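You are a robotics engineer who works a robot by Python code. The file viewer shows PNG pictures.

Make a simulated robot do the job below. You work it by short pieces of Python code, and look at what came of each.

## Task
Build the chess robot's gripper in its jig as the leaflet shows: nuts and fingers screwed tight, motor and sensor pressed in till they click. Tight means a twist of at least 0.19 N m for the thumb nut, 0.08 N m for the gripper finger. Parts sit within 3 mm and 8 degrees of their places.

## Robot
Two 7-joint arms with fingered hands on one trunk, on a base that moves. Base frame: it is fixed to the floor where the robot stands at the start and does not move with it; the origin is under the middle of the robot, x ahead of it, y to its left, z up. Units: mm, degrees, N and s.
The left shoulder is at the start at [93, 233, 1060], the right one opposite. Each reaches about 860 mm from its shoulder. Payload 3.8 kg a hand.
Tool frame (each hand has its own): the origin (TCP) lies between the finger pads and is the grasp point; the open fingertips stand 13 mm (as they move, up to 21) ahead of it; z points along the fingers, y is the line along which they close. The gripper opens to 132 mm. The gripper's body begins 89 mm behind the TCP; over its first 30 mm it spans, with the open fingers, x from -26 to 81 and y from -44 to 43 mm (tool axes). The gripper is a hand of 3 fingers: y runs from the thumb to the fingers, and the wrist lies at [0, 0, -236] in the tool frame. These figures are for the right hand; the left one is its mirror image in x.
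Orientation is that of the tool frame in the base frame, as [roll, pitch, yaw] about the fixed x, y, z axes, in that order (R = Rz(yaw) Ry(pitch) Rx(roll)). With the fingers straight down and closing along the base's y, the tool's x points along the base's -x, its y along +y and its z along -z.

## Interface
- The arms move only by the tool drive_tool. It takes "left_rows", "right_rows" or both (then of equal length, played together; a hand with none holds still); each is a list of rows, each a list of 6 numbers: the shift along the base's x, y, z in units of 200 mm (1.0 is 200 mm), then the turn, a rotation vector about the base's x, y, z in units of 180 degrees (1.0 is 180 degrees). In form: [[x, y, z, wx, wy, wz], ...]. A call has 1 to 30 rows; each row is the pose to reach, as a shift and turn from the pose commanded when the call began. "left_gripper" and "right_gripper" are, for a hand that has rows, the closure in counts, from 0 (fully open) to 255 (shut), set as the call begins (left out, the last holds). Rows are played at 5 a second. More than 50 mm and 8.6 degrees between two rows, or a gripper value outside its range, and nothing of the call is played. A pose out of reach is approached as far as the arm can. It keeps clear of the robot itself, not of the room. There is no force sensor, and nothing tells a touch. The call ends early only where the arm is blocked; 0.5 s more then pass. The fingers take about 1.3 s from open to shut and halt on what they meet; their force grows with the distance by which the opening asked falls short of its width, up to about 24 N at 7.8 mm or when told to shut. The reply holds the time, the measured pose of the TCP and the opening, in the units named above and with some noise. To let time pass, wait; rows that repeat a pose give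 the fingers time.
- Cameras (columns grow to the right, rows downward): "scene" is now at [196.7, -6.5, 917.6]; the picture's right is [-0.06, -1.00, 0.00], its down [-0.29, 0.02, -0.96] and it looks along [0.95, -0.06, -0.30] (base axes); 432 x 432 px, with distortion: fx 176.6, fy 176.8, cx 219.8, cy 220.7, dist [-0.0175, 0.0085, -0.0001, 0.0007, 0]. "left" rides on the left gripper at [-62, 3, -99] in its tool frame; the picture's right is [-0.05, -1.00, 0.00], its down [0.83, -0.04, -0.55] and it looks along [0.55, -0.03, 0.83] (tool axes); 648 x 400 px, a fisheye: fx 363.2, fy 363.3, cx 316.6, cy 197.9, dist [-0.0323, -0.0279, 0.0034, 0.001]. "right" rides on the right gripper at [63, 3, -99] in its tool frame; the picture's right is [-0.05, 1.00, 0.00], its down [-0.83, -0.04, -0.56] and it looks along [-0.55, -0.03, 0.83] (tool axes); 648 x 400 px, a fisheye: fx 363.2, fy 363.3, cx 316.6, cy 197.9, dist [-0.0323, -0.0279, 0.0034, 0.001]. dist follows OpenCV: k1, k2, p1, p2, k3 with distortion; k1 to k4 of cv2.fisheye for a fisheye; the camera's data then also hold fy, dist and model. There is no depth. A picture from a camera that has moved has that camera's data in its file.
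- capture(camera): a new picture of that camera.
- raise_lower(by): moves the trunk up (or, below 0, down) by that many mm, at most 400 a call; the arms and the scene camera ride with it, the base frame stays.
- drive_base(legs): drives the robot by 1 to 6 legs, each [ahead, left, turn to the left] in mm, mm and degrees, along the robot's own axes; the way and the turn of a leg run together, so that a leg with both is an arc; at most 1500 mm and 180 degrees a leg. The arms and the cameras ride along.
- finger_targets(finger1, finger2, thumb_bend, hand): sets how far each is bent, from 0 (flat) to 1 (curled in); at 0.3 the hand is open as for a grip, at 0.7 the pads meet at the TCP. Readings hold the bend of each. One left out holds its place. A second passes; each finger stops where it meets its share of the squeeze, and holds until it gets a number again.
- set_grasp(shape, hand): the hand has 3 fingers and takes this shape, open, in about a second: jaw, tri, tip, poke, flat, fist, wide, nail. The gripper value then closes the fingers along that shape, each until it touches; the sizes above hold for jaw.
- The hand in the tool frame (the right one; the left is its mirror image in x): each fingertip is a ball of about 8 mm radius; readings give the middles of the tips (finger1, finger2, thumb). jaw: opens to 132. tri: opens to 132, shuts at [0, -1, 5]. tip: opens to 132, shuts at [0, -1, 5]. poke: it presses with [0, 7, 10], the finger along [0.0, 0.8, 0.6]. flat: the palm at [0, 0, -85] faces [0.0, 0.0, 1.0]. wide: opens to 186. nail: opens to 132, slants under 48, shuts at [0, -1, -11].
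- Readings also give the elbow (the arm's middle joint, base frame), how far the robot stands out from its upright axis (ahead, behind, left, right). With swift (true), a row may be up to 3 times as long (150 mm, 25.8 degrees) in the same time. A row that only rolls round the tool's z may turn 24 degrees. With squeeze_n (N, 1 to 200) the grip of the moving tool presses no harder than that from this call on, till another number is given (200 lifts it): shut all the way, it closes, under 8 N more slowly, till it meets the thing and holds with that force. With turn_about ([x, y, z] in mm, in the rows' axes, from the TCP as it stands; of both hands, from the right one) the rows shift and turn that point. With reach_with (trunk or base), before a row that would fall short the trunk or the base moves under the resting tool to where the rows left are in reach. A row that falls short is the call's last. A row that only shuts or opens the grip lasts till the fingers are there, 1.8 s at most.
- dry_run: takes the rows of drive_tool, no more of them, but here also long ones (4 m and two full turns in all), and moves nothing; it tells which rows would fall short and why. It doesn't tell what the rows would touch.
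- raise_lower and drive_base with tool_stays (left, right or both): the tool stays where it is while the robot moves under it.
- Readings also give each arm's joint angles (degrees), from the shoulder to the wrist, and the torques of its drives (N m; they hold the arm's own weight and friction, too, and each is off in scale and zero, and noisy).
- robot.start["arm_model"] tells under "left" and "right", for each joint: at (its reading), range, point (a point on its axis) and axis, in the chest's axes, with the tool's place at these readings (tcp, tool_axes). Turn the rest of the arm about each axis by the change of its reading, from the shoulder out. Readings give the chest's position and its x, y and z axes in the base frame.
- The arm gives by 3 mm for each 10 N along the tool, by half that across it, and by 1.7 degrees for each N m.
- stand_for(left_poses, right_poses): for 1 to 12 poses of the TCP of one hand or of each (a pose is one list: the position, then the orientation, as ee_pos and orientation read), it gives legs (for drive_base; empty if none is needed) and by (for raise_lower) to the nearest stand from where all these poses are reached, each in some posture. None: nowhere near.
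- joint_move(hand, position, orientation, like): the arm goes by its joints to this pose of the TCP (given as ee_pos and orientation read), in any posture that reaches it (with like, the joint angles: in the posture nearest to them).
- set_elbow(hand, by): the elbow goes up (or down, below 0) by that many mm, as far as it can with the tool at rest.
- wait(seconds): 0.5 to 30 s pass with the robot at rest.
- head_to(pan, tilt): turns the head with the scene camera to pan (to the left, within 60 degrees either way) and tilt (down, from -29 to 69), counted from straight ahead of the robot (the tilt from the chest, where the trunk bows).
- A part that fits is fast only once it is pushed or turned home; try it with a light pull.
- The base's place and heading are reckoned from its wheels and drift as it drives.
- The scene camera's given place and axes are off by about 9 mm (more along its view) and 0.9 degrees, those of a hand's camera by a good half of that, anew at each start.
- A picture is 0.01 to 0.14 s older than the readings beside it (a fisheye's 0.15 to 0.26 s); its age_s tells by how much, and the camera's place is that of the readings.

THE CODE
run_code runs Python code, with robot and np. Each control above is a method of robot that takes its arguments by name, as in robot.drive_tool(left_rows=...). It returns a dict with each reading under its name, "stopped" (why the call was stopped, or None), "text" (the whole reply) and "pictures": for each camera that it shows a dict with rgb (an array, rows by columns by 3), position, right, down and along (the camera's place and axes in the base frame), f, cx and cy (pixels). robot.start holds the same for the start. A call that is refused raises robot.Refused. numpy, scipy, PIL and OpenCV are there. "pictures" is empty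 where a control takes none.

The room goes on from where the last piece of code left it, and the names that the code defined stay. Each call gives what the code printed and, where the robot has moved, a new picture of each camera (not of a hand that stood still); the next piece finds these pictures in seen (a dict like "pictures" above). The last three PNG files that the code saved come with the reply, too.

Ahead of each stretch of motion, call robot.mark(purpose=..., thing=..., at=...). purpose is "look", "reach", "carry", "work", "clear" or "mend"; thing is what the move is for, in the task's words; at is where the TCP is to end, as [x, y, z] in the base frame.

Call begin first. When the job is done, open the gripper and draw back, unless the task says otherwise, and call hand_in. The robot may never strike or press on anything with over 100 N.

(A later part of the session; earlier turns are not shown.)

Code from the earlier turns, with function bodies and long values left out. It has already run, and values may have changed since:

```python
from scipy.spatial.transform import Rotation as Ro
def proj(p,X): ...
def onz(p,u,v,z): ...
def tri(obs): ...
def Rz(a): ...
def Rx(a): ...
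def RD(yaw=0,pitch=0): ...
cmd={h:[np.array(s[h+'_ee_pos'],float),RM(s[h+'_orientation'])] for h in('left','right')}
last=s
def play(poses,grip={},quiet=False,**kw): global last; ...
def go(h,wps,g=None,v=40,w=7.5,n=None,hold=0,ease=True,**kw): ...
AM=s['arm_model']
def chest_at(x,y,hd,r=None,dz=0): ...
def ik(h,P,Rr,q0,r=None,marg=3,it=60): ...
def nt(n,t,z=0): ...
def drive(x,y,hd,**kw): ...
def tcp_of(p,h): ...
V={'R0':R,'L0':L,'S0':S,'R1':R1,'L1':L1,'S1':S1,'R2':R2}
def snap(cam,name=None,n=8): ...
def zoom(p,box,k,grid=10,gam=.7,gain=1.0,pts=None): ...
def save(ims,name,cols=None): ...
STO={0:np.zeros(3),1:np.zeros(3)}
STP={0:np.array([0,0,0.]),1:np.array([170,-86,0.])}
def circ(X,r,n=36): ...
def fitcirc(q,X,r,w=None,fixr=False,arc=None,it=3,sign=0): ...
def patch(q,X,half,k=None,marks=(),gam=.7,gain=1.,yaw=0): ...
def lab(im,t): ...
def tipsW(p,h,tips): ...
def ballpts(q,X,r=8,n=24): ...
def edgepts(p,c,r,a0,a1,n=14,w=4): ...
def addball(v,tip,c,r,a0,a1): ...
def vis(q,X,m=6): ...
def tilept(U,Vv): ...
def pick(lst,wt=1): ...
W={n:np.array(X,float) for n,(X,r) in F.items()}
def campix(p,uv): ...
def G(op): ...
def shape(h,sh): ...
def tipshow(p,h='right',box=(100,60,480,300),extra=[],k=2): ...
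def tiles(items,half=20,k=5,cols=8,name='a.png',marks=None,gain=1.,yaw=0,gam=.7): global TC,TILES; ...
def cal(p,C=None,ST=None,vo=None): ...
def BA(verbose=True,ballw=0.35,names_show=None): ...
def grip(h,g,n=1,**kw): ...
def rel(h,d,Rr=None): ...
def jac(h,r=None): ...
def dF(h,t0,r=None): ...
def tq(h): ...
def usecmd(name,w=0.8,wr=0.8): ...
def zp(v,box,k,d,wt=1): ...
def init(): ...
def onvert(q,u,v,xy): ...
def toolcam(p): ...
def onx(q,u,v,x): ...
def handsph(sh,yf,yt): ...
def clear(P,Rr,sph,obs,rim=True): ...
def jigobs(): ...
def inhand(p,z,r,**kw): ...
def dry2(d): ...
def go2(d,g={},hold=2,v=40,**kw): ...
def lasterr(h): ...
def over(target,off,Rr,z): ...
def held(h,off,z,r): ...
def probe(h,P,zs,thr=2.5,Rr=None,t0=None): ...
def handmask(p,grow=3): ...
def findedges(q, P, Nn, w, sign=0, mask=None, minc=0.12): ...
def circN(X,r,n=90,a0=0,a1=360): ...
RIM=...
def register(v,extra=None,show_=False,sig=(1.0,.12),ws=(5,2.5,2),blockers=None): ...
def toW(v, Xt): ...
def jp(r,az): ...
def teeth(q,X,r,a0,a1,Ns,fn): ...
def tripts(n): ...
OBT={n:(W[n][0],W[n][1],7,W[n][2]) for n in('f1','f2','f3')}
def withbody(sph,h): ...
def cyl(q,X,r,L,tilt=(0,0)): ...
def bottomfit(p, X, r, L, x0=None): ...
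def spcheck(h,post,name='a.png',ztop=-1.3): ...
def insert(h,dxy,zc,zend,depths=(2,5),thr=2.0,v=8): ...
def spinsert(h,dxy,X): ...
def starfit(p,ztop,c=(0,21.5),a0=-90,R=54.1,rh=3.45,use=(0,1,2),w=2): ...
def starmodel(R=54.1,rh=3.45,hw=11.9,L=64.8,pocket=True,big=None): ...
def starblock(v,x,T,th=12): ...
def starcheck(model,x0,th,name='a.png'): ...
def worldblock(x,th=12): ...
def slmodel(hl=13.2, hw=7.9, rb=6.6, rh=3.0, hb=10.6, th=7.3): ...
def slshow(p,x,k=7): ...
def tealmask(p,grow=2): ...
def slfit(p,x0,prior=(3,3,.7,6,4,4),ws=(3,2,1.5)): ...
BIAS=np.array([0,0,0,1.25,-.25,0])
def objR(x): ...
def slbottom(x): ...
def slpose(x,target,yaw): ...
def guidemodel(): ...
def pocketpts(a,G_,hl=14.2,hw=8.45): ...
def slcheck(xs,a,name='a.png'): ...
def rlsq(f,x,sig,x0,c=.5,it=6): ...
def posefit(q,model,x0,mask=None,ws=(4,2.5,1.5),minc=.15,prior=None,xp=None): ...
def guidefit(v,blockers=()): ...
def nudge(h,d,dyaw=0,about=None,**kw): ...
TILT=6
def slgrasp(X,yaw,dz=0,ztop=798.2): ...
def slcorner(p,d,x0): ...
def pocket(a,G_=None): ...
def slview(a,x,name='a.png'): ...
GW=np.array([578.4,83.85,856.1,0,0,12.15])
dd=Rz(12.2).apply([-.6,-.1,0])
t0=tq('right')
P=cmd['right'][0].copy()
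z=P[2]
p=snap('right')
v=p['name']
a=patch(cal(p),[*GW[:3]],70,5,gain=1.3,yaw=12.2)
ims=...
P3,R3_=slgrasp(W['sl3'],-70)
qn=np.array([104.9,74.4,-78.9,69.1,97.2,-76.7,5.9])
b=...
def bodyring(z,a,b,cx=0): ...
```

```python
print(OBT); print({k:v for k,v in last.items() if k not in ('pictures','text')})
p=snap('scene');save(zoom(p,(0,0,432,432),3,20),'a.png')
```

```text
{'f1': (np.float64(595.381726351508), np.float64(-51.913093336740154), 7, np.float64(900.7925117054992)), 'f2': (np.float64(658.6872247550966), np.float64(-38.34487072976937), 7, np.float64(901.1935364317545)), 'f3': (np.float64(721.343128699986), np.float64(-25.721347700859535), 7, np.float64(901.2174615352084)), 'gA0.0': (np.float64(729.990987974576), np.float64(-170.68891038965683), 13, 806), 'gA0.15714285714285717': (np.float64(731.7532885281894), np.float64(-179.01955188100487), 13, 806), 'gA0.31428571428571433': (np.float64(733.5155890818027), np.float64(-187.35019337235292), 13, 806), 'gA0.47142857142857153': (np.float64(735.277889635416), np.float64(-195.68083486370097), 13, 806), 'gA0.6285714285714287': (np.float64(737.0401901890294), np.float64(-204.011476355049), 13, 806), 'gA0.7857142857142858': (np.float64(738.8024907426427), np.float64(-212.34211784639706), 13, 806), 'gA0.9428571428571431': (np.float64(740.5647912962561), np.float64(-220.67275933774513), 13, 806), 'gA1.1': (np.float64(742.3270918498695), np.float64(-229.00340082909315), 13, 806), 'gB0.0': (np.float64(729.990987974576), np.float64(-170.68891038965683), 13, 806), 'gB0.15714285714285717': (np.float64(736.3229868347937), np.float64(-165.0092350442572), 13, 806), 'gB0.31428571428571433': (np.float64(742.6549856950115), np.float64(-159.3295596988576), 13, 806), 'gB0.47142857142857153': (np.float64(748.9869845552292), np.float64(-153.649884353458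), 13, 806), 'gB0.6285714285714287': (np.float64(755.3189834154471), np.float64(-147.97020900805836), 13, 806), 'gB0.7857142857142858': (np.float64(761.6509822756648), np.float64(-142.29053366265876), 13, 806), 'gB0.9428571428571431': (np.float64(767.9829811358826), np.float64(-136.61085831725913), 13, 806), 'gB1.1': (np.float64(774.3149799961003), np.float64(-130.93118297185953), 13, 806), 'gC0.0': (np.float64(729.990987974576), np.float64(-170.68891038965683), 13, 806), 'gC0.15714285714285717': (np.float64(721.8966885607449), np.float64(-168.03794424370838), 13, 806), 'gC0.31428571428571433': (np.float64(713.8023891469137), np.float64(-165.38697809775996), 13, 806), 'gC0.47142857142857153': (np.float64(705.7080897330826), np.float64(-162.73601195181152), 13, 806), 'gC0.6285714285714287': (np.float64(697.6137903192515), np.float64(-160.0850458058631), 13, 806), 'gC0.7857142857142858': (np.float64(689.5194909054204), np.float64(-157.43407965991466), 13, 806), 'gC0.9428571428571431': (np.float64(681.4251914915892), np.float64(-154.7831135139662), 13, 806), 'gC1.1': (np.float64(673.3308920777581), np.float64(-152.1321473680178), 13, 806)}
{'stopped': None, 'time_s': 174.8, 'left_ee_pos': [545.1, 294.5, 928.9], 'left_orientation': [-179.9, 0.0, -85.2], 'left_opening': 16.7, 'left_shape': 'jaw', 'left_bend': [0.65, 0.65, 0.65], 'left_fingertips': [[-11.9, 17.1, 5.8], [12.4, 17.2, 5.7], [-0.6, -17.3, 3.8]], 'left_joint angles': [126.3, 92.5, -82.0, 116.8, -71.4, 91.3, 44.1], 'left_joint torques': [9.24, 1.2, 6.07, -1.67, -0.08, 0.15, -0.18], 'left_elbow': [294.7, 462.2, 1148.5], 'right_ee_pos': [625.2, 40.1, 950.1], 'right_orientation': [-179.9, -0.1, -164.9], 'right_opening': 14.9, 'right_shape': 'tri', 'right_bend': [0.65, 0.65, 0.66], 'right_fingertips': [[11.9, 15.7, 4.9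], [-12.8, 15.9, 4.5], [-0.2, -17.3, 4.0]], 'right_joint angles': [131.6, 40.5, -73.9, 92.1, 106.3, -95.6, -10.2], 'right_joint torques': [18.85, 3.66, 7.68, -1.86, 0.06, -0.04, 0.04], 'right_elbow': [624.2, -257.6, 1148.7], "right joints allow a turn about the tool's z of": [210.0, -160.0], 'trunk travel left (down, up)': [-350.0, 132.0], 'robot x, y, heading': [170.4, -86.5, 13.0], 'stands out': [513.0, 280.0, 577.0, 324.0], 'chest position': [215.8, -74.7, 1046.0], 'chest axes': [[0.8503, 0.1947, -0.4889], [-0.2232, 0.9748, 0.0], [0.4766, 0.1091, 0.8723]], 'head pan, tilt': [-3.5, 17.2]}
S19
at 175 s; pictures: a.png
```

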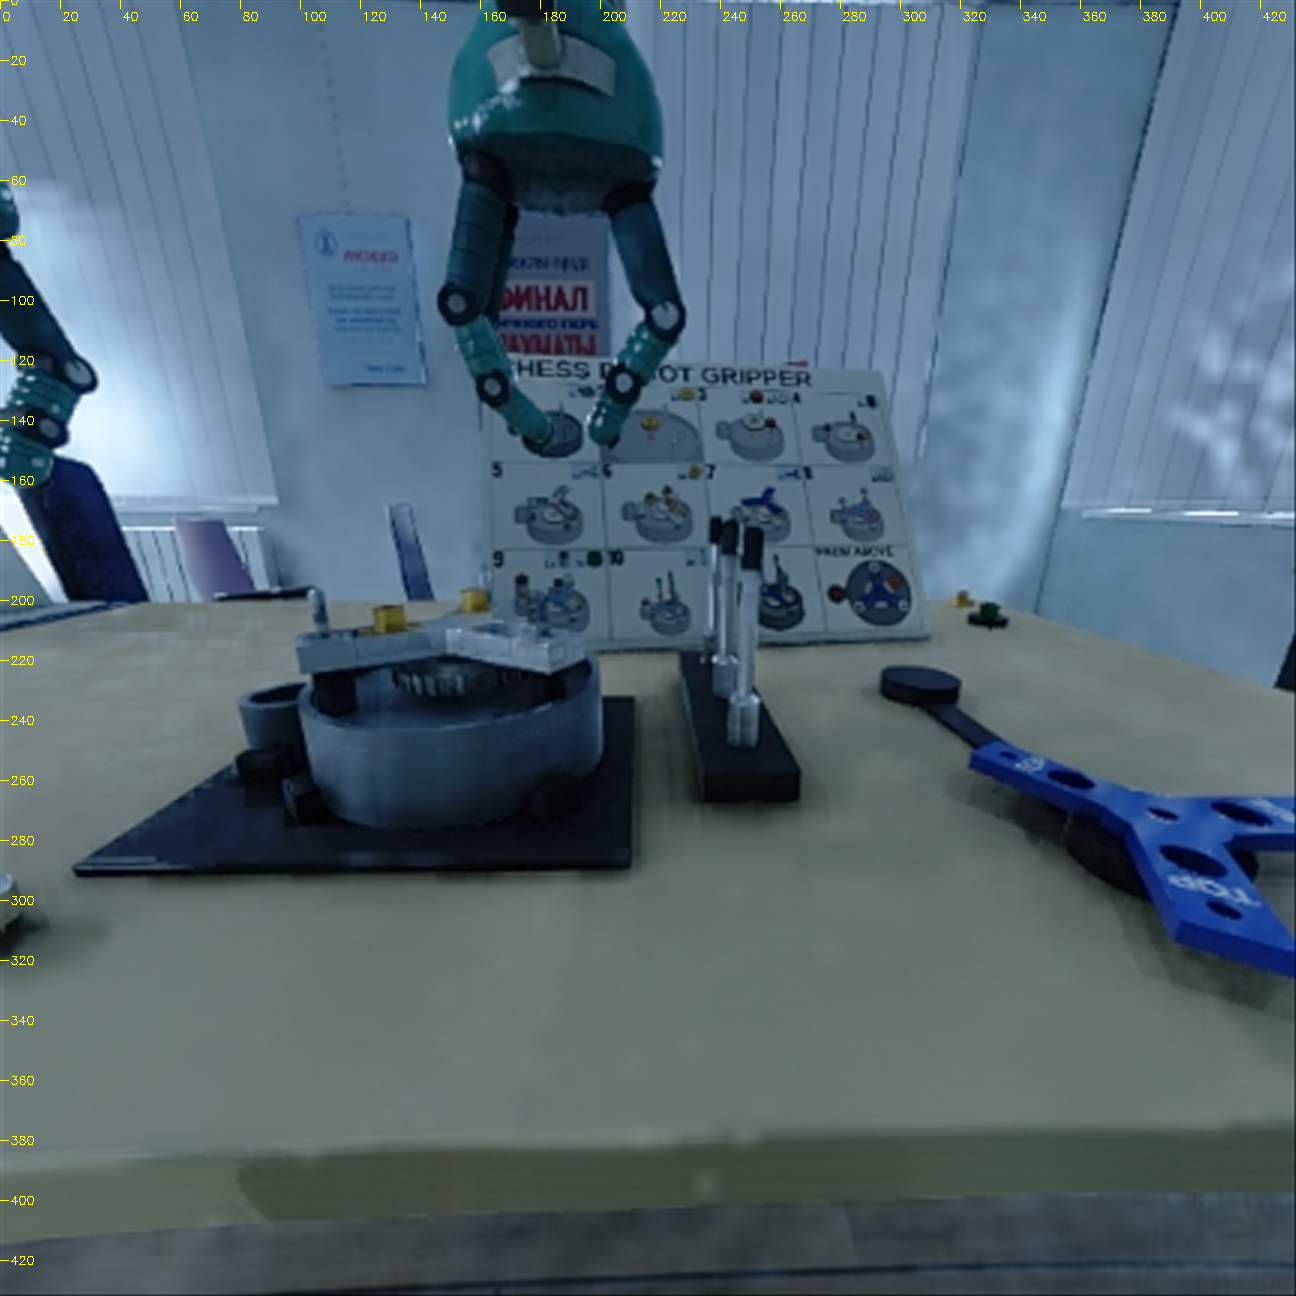

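```python
print(AM['right']['range'],TILT,BIAS)
for (x,y,hd) in [(254,-147,45),(262,-176,40),(268,-205,35)]:
    ch=chest_at(x,y,hd);q=np.array(last['right_joint angles'])
    P0=np.array([x,y,0])+Rz(hd-13).apply(cmd['right'][0]-[170.4,-86.5,0]);R0=Rz(hd-13)*cmd['right'][1]
    print(x,y,hd,P0)
    seq=[(P0,R0),([850,-200,950],RD(-40)),([1080,-310,860],RD(-69.7)),([1092,-318,801],RD(-69.7)),([850,-200,950],RD(-85)),([569,56,940],RD(-107.9)),([569,56,870],RD(-107.9))]
    for a,b in zip(seq[:-1],seq[1:]):
        for u in np.linspace(0,1,8)[1:]:
            P=np.array(a[0])*(1-u)+np.array(b[0])*u;Rr=Ro.from_rotvec(u*(b[1]*a[1].inv()).as_rotvec())*a[1]
            q,e,el=ik('right',P,Rr,q,ch)
        print('  ',b[0],q.round(0),round(e,1),el.round(0))
```

```text
[[-66.0, 170.0], [-23.0, 147.0], [-147.0, 147.0], [2.0, 144.0], [-164.0, 164.0], [-115.0, 115.0], [-172.0, 172.0]] 6 [0. 0. 0. 0. 0. 0.]
254 -147 45 [572.49 201.18 950.  ]
   [850, -200, 950] [119. 119. -78. 113. 109. -97.  17.] 0.1 [ 710. -460. 1143.]
   [1080, -310, 860] [106.  96. -92.  42. 112. -86.  -6.] 0.0 [ 785. -357. 1104.]
   [1092, -318, 801] [ 96.  90. -93.  34. 119. -80. -12.] 0.2 [ 795. -338. 1072.]
   [850, -200, 950] [118. 119. -77. 113. 110. -96.  62.] 0.0 [ 709. -460. 1143.]
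   [569, 56, 940] [132.  62. -73. 126. 113. -90. 157.] 0.1 [ 777. -159. 1165.]
   [569, 56, 870] [125.  60. -78. 130. 102. -84. 160.] 0.2 [ 785. -150. 1130.]
262 -176 40 [609.62 143.1  950.  ]
   [850, -200, 950] [121. 106. -77. 111. 109. -97.  23.] 0.0 [ 737. -474. 1143.]
   [1080, -310, 860] [108.  87. -87.  43. 107. -88.  -0.] 0.0 [ 791. -386. 1098.]
   [1092, -318, 801] [101.  82. -87.  36. 111. -82.  -5.] 0.2 [ 799. -369. 1066.]
   [850, -200, 950] [121. 106. -77. 111. 109. -97.  68.] 0.0 [ 737. -474. 1143.]
   [569, 56, 940] [136.  51. -78. 116. 112. -88. 153.] 0.0 [ 759. -175. 1177.]
   [569, 56, 870] [130.  49. -83. 120. 103. -82. 155.] 0.2 [ 767. -165. 1142.]
268 -205 35 [642.11  82.58 950.  ]
   [850, -200, 950] [124.  93. -78. 106. 108. -96.  27.] 0.0 [ 756. -481. 1145.]
   [1080, -310, 860] [111.  76. -85.  39. 103. -90.   3.] 0.0 [ 795. -400. 1091.]
   [1092, -318, 801] [105.  71. -85.  31. 105. -85.  -3.] 0.2 [ 800. -381. 1057.]
   [850, -200, 950] [124.  93. -79. 106. 108. -96.  72.] 0.0 [ 756. -481. 1146.]
   [569, 56, 940] [139.  40. -80. 105. 112. -87. 147.] 0.0 [ 736. -192. 1183.]
   [569, 56, 870] [133.  39. -85. 108. 105. -80. 150.] 0.2 [ 744. -183. 1149.]
at 175 s; pictures: none, as the robot has not moved
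```

```python
robot.mark(purpose='reach',thing='third slider',at=[1092,-318,801])
r=drive(258,-160,43)
STAND=2;STO[2]=np.zeros(3);STP[2]=np.array([258.,-160.,0])
print(r['text'])
p=snap('right');s=snap('scene');l=snap('left')
save([zoom(cal(p),(0,0,648,400),1,0,gain=1.3,pts=np.vstack([proj(cal(p),circ(RIM[:3],RIM[4],40))])),zoom(cal(s),(0,0,432,432),2,0,pts=proj(cal(s),circ(RIM[:3],RIM[4],40)))],'a.png')
```

```text
t 176.8 stopped None
  left [391.9, 356.1, 928.9] [-180.0, 0.0, -55.3] open 16.7 q [126.3, 92.6, -82.0, 116.9, -71.4, 91.3, 44.0] err [0. 0. 0.]
  right [590.6, 176.8, 951.0] [-180.0, -0.1, -134.9] open 14.9 q [131.6, 40.4, -73.9, 92.1, 106.4, -95.6, -10.2] err [0. 0. 0.]
[258.9, -159.6, 43.0] [292.1, -125.8, 1046.8] [513.0, 280.0, 578.0, 323.0]
time_s: 176.8
left_ee_pos: [391.9, 356.1, 928.9]
left_orientation: [-180.0, 0.0, -55.3]
left_opening: 16.7
left_shape: jaw
left_bend: [0.65, 0.65, 0.65]
left_fingertips: [[-11.9, 17.1, 5.8], [12.4, 17.2, 5.7], [-0.6, -17.3, 3.8]]
left_joint angles: [126.3, 92.6, -82.0, 116.9, -71.4, 91.3, 44.0]
left_joint torques: [9.62, 0.48, 6.11, -1.83, -0.04, 0.16, -0.2]
left_elbow: [95.4, 377.6, 1147.2]
right_ee_pos: [590.6, 176.8, 951.0]
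right_orientation: [-180.0, -0.1, -134.9]
right_opening: 14.9
right_shape: tri
right_bend: [0.65, 0.65, 0.66]
right_fingertips: [[11.9, 15.7, 4.9], [-12.8, 15.9, 4.5], [-0.2, -17.3, 4.0]]
right_joint angles: [131.6, 40.4, -73.9, 92.1, 106.4, -95.6, -10.2]
right_joint torques: [18.31, 3.88, 7.48, -1.48, -0.01, 0.05, 0.04]
right_elbow: [734.6, -79.7, 1151.2]
trunk travel left (down, up): [-348.0, 134.0]
robot x, y, heading: [258.9, -159.6, 43.0]
stands out: [513.0, 280.0, 578.0, 323.0]
chest position: [292.1, -125.8, 1046.8]
chest axes: [[0.6401, 0.5927, -0.4888], [-0.6797, 0.7335, -0.0007], [0.3581, 0.3327, 0.8724]]
head pan, tilt: [-3.5, 17.2]
R54 tcp [587.95 176.18 949.49] err [-2.65 -0.62 -1.51] rot err [-0.03 -0.02 -0.13] tips [[11.9, 15.7, 4.9], [-12.8, 15.9, 4.5], [-0.2, -17.3, 4.0]] 14.9
S20
L23 tcp [392.82 355.   929.37] err [ 0.92 -1.1   0.47] rot err [-0.09  0.01 -0.04] tips [[-11.9, 17.1, 5.8], [12.4, 17.2, 5.7], [-0.6, -17.3, 3.8]] 16.7
at 177 s; pictures: scene, right, left, a.png
```

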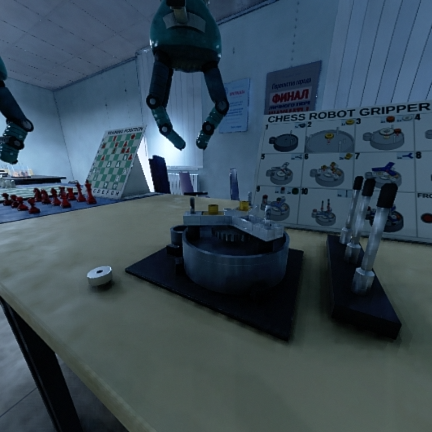

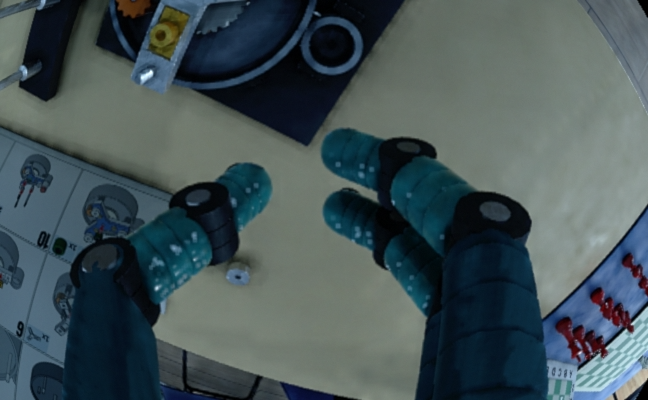

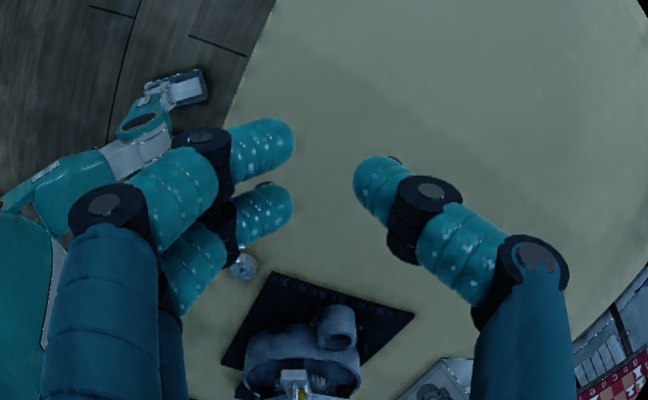

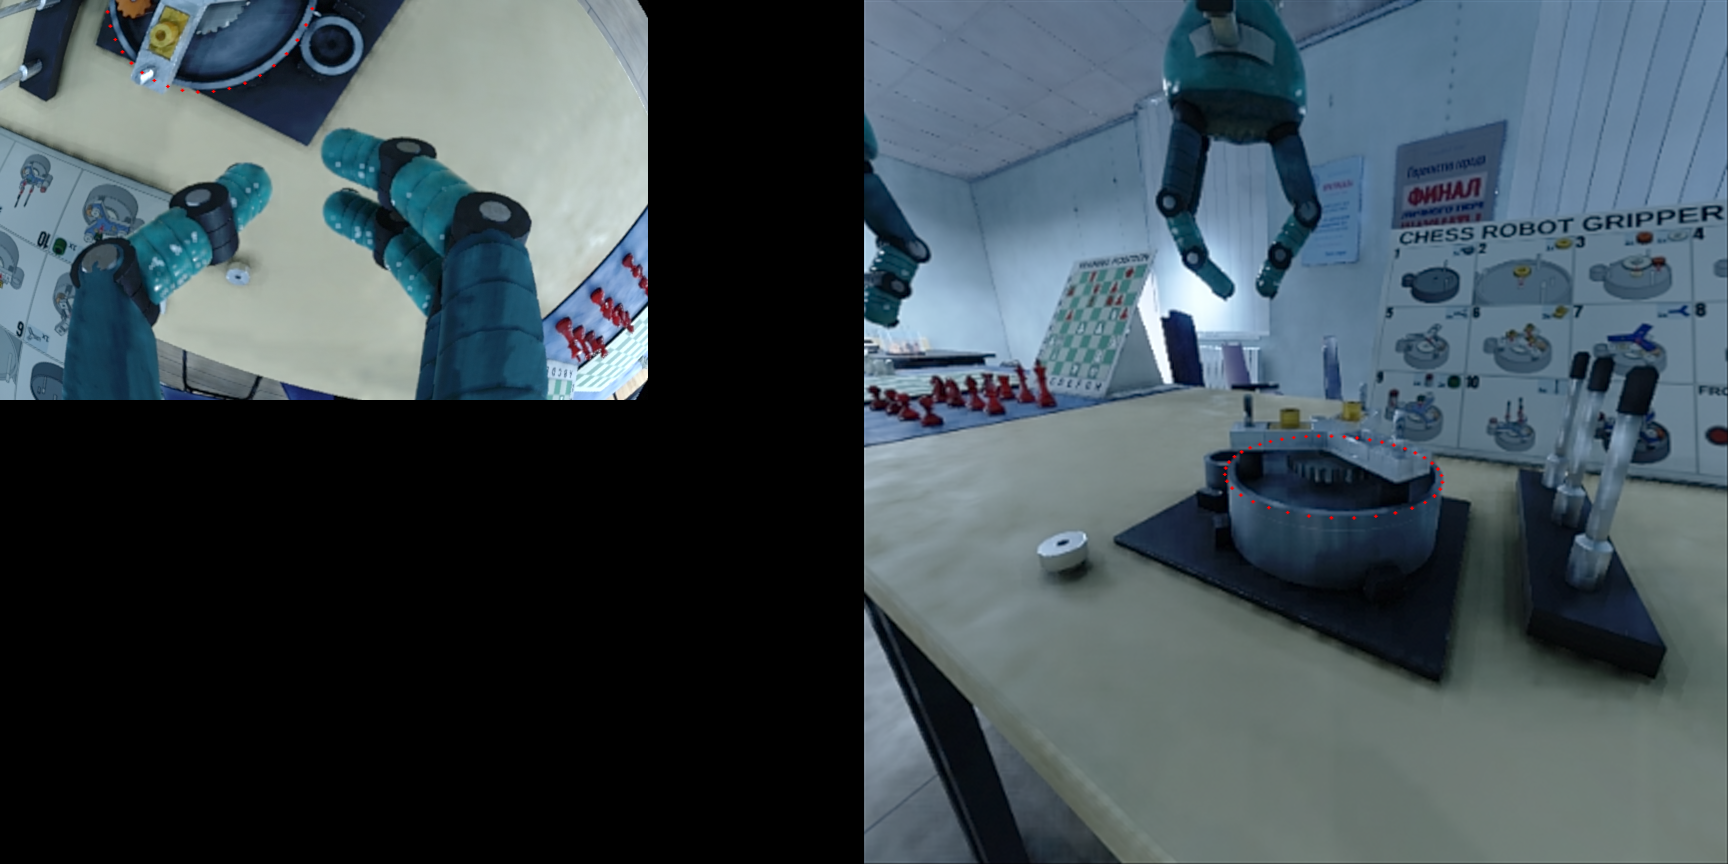

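```python
for i in range(4):
    r=robot.capture(camera='right');P,Rr=tcp_of(r['pictures']['right'],'right');print(P,Rr.as_euler('xyz',degrees=True),r.get('right_ee_pos'),r.get('robot x, y, heading'))
im=register('R54',sig=(4,.4),ws=(7,4,2.5,2),show_=True,blockers=worldblock(GW))
register('S20',sig=(4,.1),ws=(3,2,1.5),blockers=None)
save(im,'a.png')
```

```text
[587.95 176.18 949.49] [-179.96   -0.11 -135.03] None None
[587.95 176.18 949.49] [-179.96   -0.11 -135.03] None None
[587.95 176.18 949.49] [-179.96   -0.11 -135.03] None None
[587.95 176.18 949.49] [-179.96   -0.11 -135.03] None None
R54 reg [ 2.3   0.3  -0.02 -0.16 -0.05  0.02] n 87 med px 0.25
S20 reg [-1.72 -0.02 -0.56  0.02  0.02  0.  ] n 134 med px 0.19
at 177 s; pictures: a.png
```

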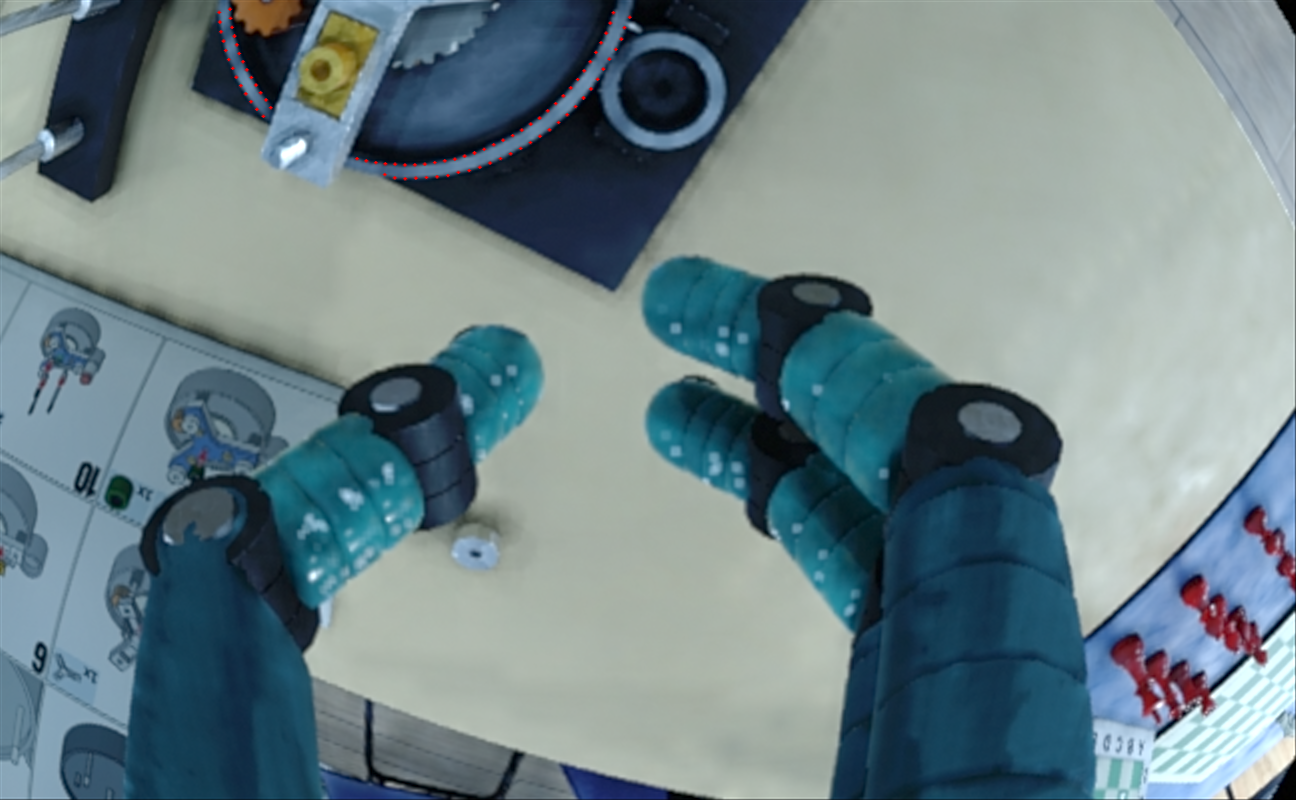

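```python
cmd['right']=[np.array([590.3,176.5,950.]),RD(45)];cmd['left']=[np.array([392.3,355.5,930.]),RD(125)]
def slgrasp(X,yaw,dz=0,ztop=798.2,yb=5.3):
    Rh=RD(yaw)*Rx(-TILT);return np.array([X[0],X[1],ztop+dz])-Rh.apply([0,yb,2.9]),Rh
P,Rh=slgrasp(W['sl3'],-69.7,dz=36)
wps=[([640,-10,958],RD(15)),([770,-240,950],RD(-30)),([960,-335,915],RD(-60)*Rx(-4)),(P,Rh)]
if dry2({'right':wps}):
    robot.mark(purpose='reach',thing='third slider',at=[float(x) for x in slgrasp(W['sl3'],-69.7)[0]])
    go('right',wps,g=G(27),v=45,hold=2,squeeze_n=200)
    p=snap('right');usecmd(p['name'],.6,.5)
    save(zoom(cal(p),(200,40,440,240),5,10,gain=1.3,pts=proj(cal(p),circ(W['sl3'],6.6,16))),'a.png')
```

```text
every row is in reach
t 181.4 stopped None
  right [1086.9, -320.5, 837.2] [173.9, -0.1, 110.3] open 25.7 q [104.1, 98.5, -92.7, 53.8, 112.9, -74.9, -0.7] err [ 0.13 -0.07  0.67]
R55 tcp [1085.48 -320.74  835.75] err [-1.29 -0.31 -0.78] rot err [ 0.28 -0.05  0.06] tips [[12.1, 21.0, 4.2], [-12.3, 21.1, 4.7], [-0.6, -22.7, 4.2]] 25.7
at 181 s; pictures: scene, right, a.png
```

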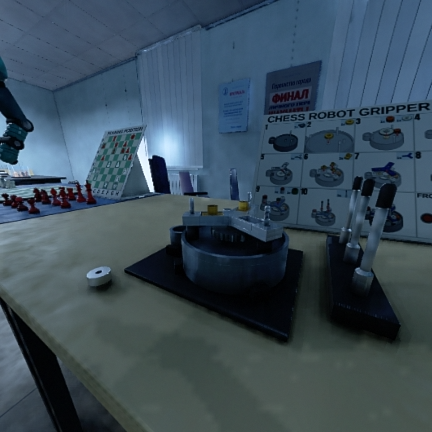

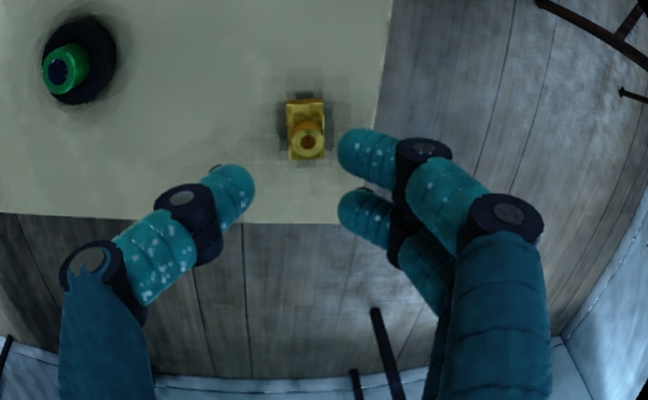

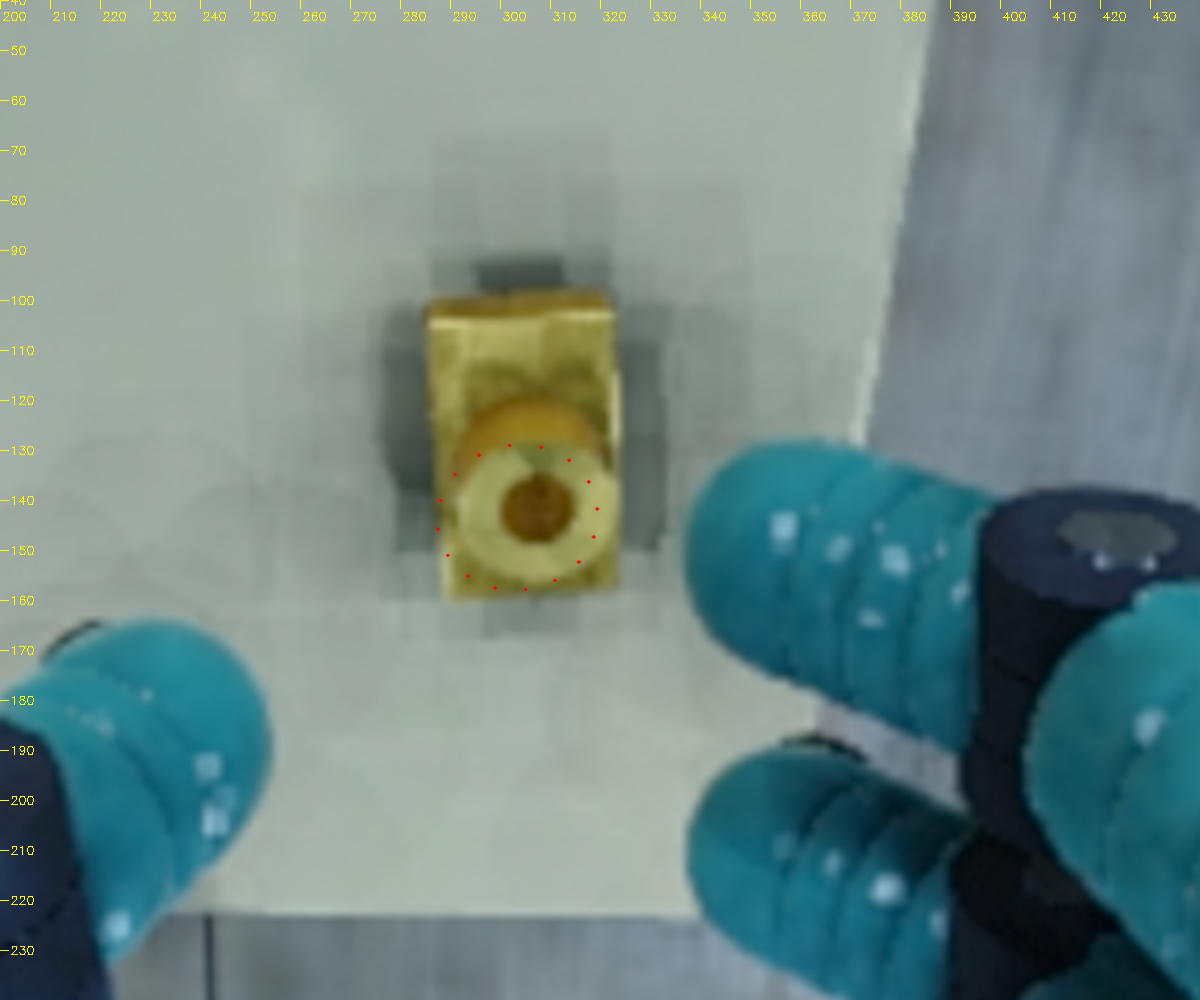

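```python
q=cal(V['R55'])
X0=onz(q,307.3,142.3,798.2);X,r_,e=fitcirc(q,X0,6.6,w=1.0);print(X0,X,r_,e)
Xh,rh,e=fitcirc(q,X0,3,w=.8);print(Xh,rh,e)
C=np.array([onz(q,u,v,787.7) for u,v in[(285.8,103.8),(322.5,102.2),(324,157.8),(289,160)]]);print(C,C.mean(0))
d=(C[3]-C[0]+C[2]-C[1])/2;print(np.degrees(np.arctan2(d[1],d[0])),np.linalg.norm(d));d=(C[1]-C[0]+C[2]-C[3])/2;print(np.degrees(np.arctan2(d[1],d[0]))-90,np.linalg.norm(d))
Xs=onz(q,58,73,804.5);print('sensor',Xs)
save([zoom(q,(20,0,140,120),7,10,gain=1.6),patch(q,X,20,20,marks=[circ(X,r_,20)])],'a.png')
```

```text
[1093.36 -317.52  798.2 ] [1093.41 -317.39  798.2 ] 6.568892628052118 0.044998711814185285
[1093.38 -317.34  798.2 ] 2.975023969768192 0.03222800828369188
[[1081.55 -306.92  787.7 ]
 [1096.33 -302.15  787.7 ]
 [1105.27 -327.29  787.7 ]
 [1090.15 -332.32  787.7 ]] [1093.33 -317.17  787.7 ]
-70.85947792757156 26.75124915273073
-71.8352899025275 15.730119682835799
sensor [ 982.57 -306.17  804.5 ]
at 181 s; pictures: a.png
```

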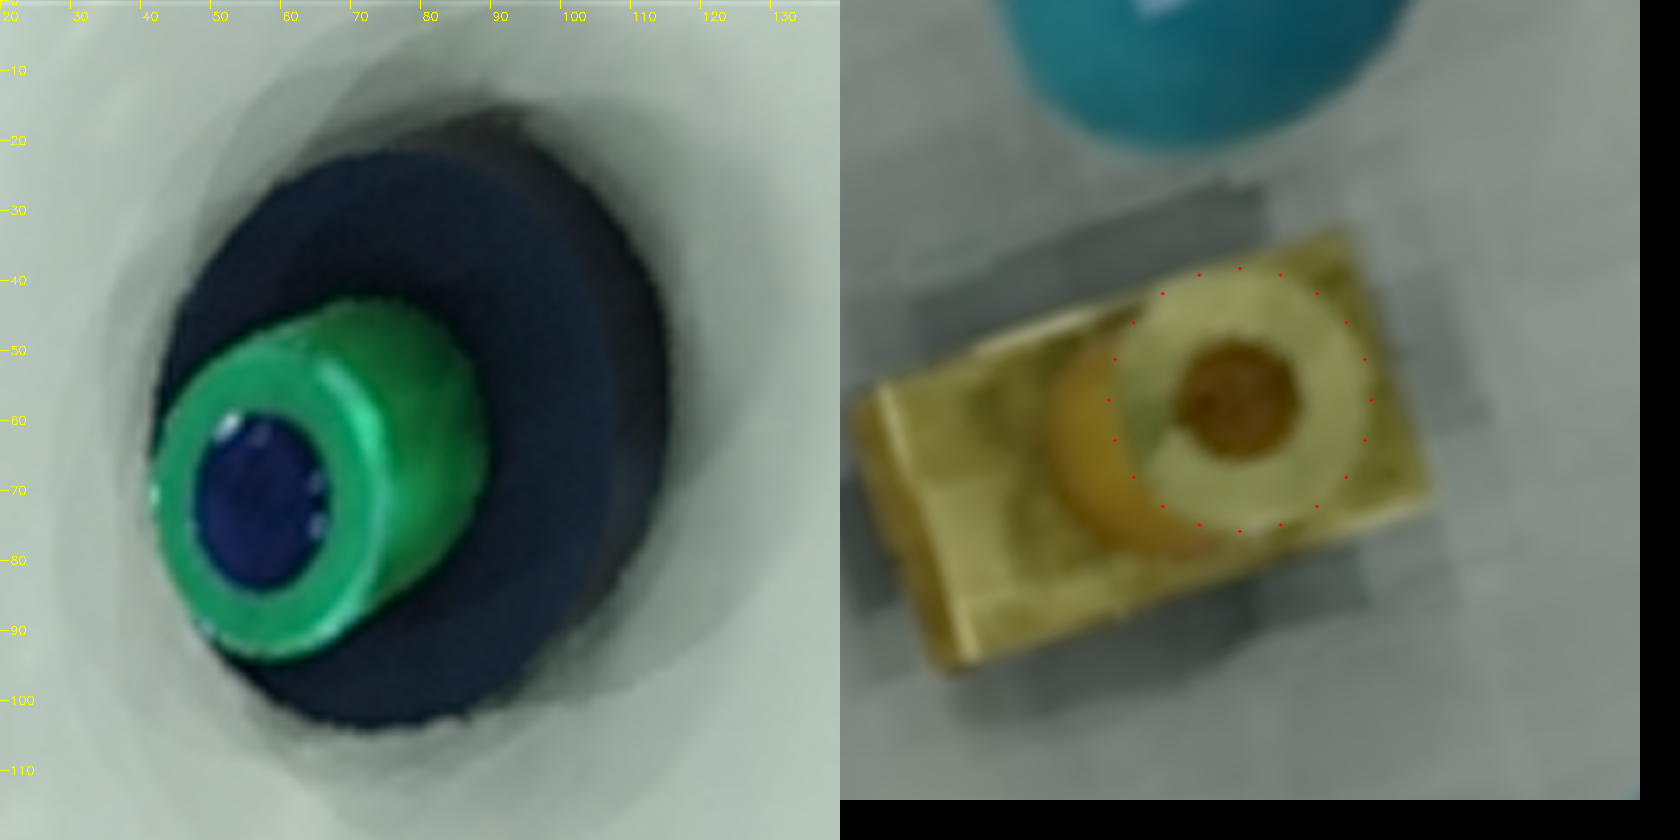

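```python
W['sl3']=np.array([1093.6,-317.3,798.2])
P,Rh=slgrasp(W['sl3'],-71.2)
robot.mark(purpose='reach',thing='third slider',at=[float(x) for x in P])
go('right',[(P+[0,0,14],Rh),(P,Rh)],v=14,hold=2)
p=snap('right');t=toolcam(p)
X,r_,e=fitcirc(t,[0,5.3,2.9],3,w=1.5);print('hole in tool',X,r_,e)
x0=np.array([X[0],X[1],2.9,6,0,0]);save(slshow(p,x0),'a.png')
```

```text
t 182.9 stopped None
  right [1087.7, -318.9, 801.5] [173.9, -0.3, 109.1] open 25.7 q [99.1, 96.8, -93.1, 53.7, 115.4, -69.9, 0.3] err [-0.62  0.2   0.97]
R56 tcp [1087.08 -318.98  799.64] err [-1.25  0.12 -0.89] rot err [ 0.32 -0.13  0.1 ] tips [[12.1, 21.0, 4.2], [-12.3, 21.1, 4.7], [-0.6, -22.7, 4.2]] 25.7
hole in tool [-1.59  5.17  2.9 ] 3.066097506801545 0.041690074109924806
at 183 s; pictures: scene, right, a.png
```

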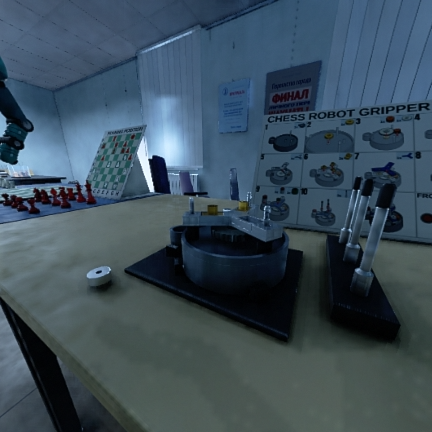

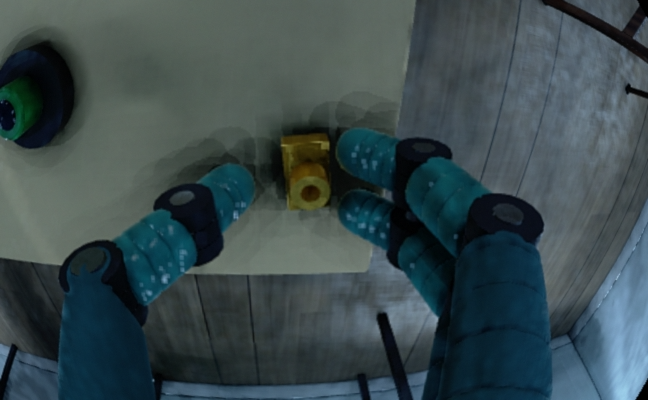

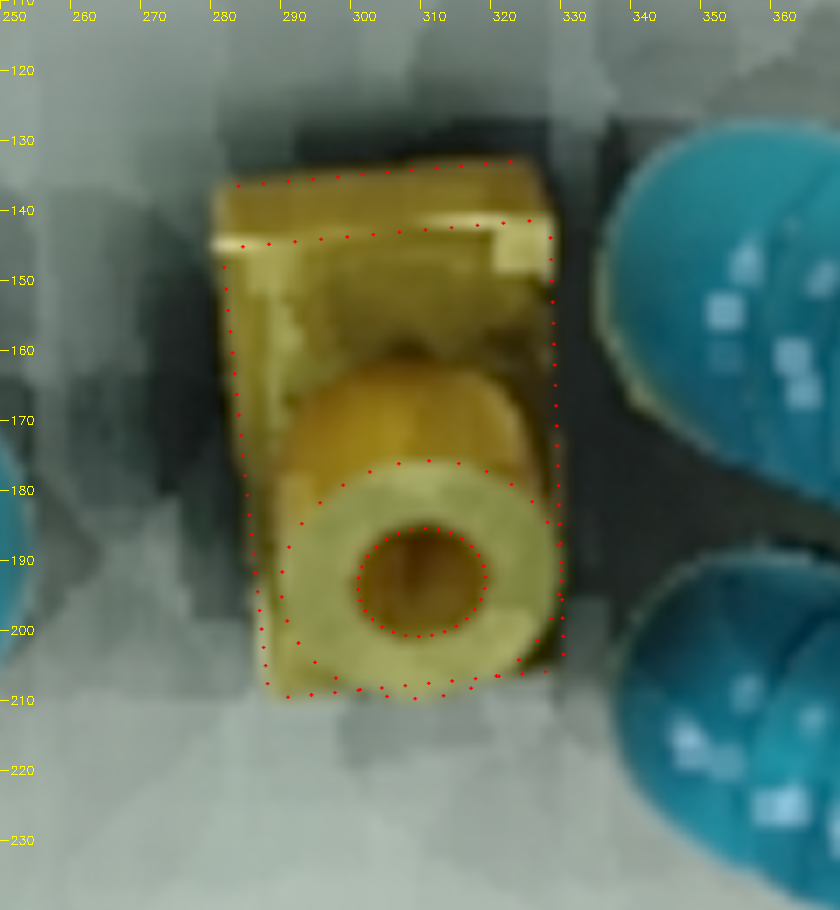

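```python
x,e,uv=slfit(p,x0,prior=(3,3,1.5,.5,.5,2));print(x,e)
X1=tri([(cal(V['R55']),*proj(cal(V['R55']),np.array([Xh]))[0]),(cal(V['R56']),*proj(t,np.array([X]))[0])]);print(X1)
for z in(1,2,3):
    a=onz(t,*proj(t,np.array([X]))[0],z);print(z,fitcirc(t,a,6.6,w=.8),fitcirc(t,a,3,w=.8))
```

```text
[-0.71  5.16  1.56  6.58  0.09  0.23] 0.21290166518029363
(array([1092.11, -316.03,  801.69]), [0.5, 0.5])
1 (array([-0.2 ,  5.18,  1.  ]), np.float64(6.512585166257184), np.float64(0.05523170435229548)) (array([-0.38,  5.25,  1.  ]), np.float64(3.0147270119615217), np.float64(0.028516646753671757))
2 (array([-0.84,  5.13,  2.  ]), np.float64(6.576009024720419), np.float64(0.05740762268546533)) (array([-1.03,  5.21,  2.  ]), np.float64(3.044614924553463), np.float64(0.027989465312335062))
3 (array([-1.49,  5.08,  3.  ]), np.float64(6.638482947741136), np.float64(0.05520704536269302)) (array([-1.68,  5.16,  3.  ]), np.float64(3.0717833440716715), np.float64(0.03163275851746716))
at 183 s; pictures: none, as the robot has not moved
```

```python
robot.mark(purpose='reach',thing='third slider',at=[float(x) for x in P+[0,0,1.2]])
P2=P+Rh.apply([-0.3,0,0])+[0,0,1.2]
play({'right':[(P2,Rh)]},{},quiet=True)
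grip('right',255,n=2,squeeze_n=6)
p1=snap('right');x1,e,uv=slfit(p1,np.array([-.4,5.2,2.8,6,0,0]));print(x1,e)
save(slshow(p1,x1),'a.png')
```

```text
t 184.9 stopped None
  right [1088.7, -318.8, 802.7] [173.9, -0.3, 109.1] open 0.1 q [99.2, 96.6, -93.0, 53.4, 115.4, -70.1, 0.2] err [0.28 0.58 0.97]
R57 tcp [1087.19 -318.95  801.69] err [-1.23  0.43 -0.04] rot err [0.2  0.02 0.17] tips [[11.8, 7.3, 5.3], [-12.2, 9.9, 6.0], [-0.3, -8.6, 4.3]] 0.1
[ 0.42  4.81  3.33  8.04 -0.91 -0.47] 0.25778004014531647
at 185 s; pictures: scene, right, a.png
```

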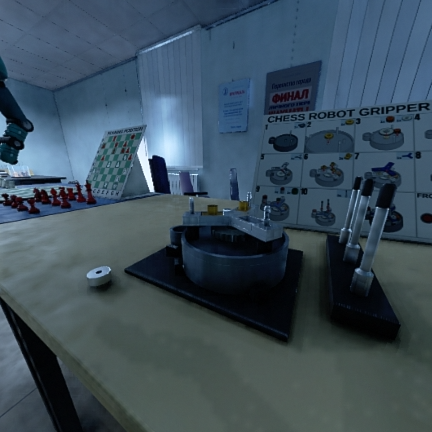

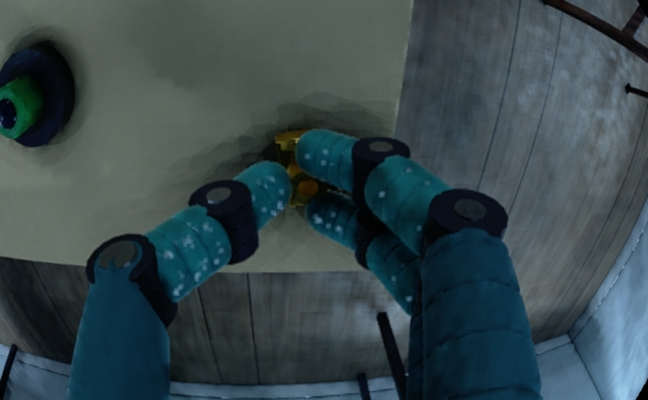

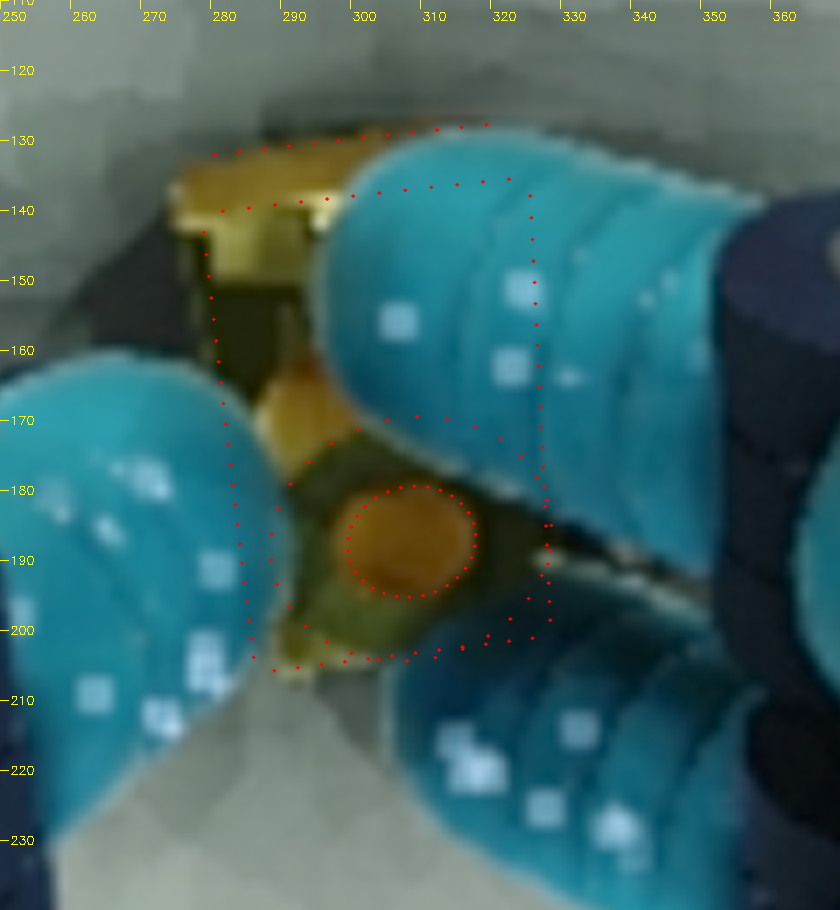

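```python
robot.mark(purpose='carry',thing='third slider',at=[569,56,872])
go('right',[(P2+[0,0,14],Rh),(P2+[-12,0,50],Rh)],v=16,hold=1)
p1=snap('right');save(slshow(p1,x1,k=9),'a.png')
```

```text
t 186.3 stopped None
  right [1075.3, -318.9, 850.6] [173.9, -0.3, 109.1] open 0.1 q [107.1, 101.3, -93.7, 58.8, 111.1, -75.8, 3.5] err [-1.12  0.48 -1.13]
R58 tcp [1076.34 -318.73  850.95] err [-0.08  0.65 -0.78] rot err [ 0.21 -0.12  0.18] tips [[11.8, 7.3, 5.3], [-12.2, 9.9, 6.0], [-0.4, -7.9, 4.1]] 0.1
at 186 s; pictures: scene, right, a.png
```

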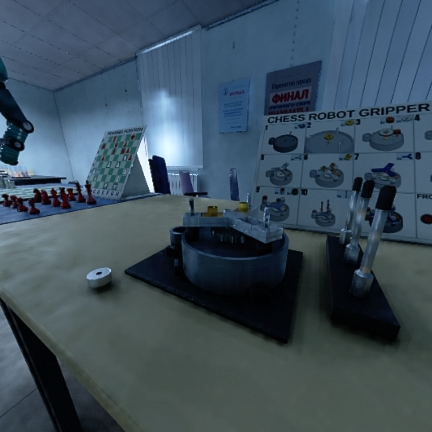

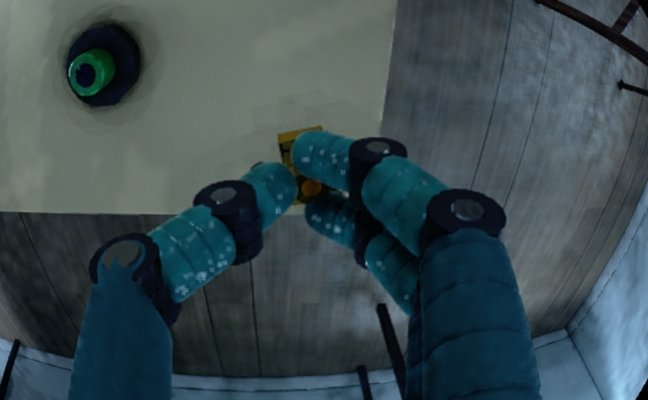

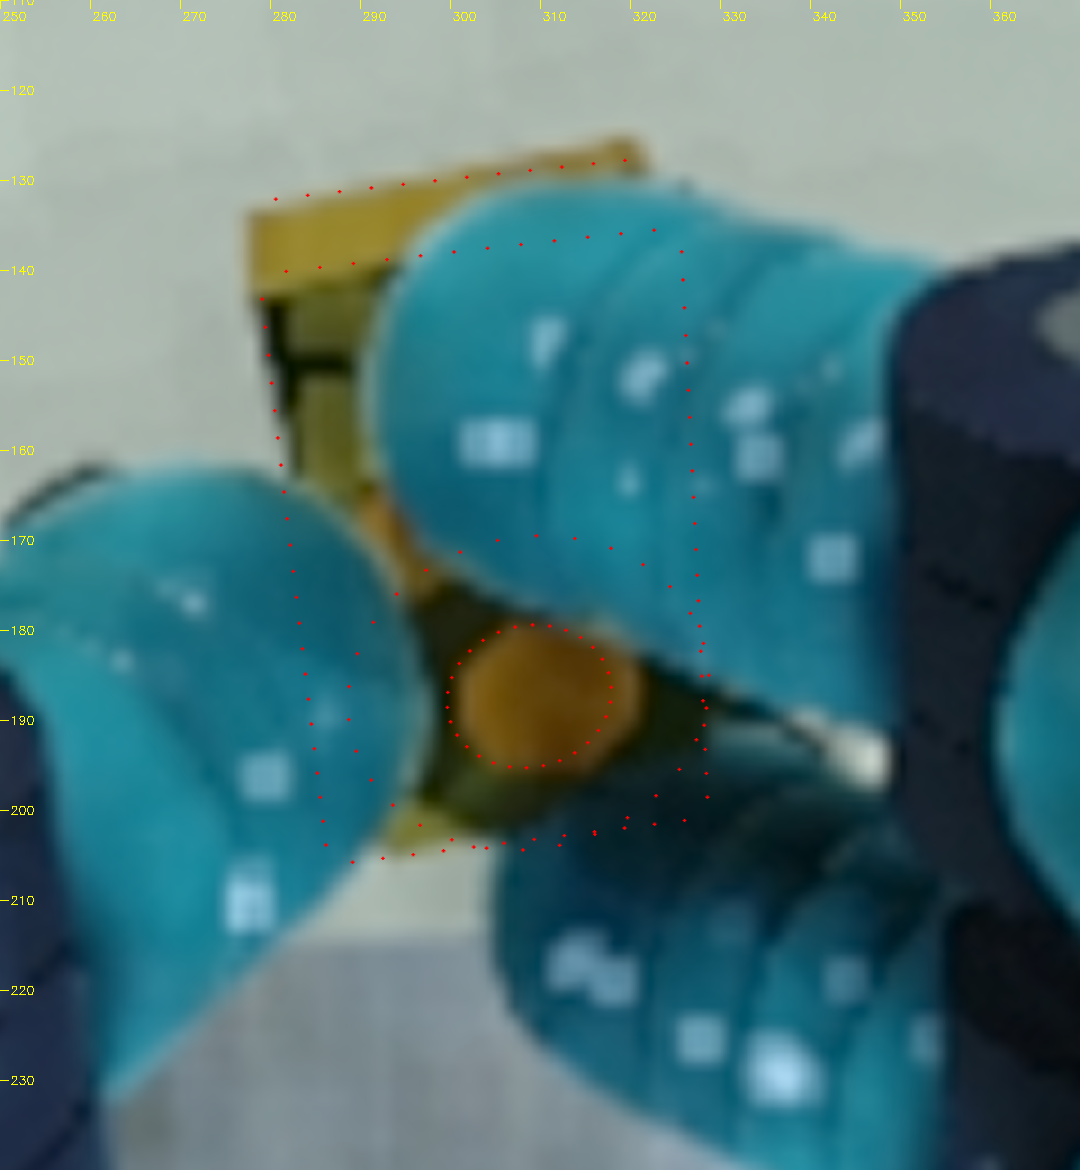

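```python
xs=slcorner(p1,{'nbl':(277.3,133.5),'ntl':(278,143),'hole':(310.8,187.3),'nbr':(321,125),'ftl':(293.3,205.2)},[0,5.3,3,6,0,-4])
save(slshow(p1,xs,k=9),'a.png')
print(pocket(240),GW[5]+240-360)
Pp,Rp=slpose(xs,pocket(240)+[0,0,1.5],-107.85);print(Pp,Rp.as_euler('xyz',degrees=True))
ob=jigobs();ob['bA']=(*pocket(0)[:2],6.6,866.5);ob['bB']=(*pocket(120)[:2],6.6,866.5)
for dz in(0,-5.5): print(clear(Pp+[0,0,dz],Rp,withbody(handsph('tri',8.5,8),'right'),ob),clear(Pp+[0,0,dz],Rp,withbody(handsph('tri',16,17),'right'),ob))
# sensor, from two views
a=cal(V['R55']);b=cal(V['R58'])
print(tri([(a,57.3,71.5),(b,84.5,75.5)]))
```

```text
[ 0.28  5.5   3.47  6.46  1.29 -6.92] [-0.05  0.29 -0.29 -0.26  0.11  0.15  0.32 -0.23 -0.09  0.1 ]
[569.23  55.39 856.1 ] -107.85
[563.83  57.64 878.34] [173.54   1.29  65.23]
(0.3, 'tC') (2.9, 'tC')
(0.3, 'tC') (2.9, 'tC')
(array([ 967.99, -313.48,  782.21]), [0.4, 0.4])
at 186 s; pictures: a.png
```

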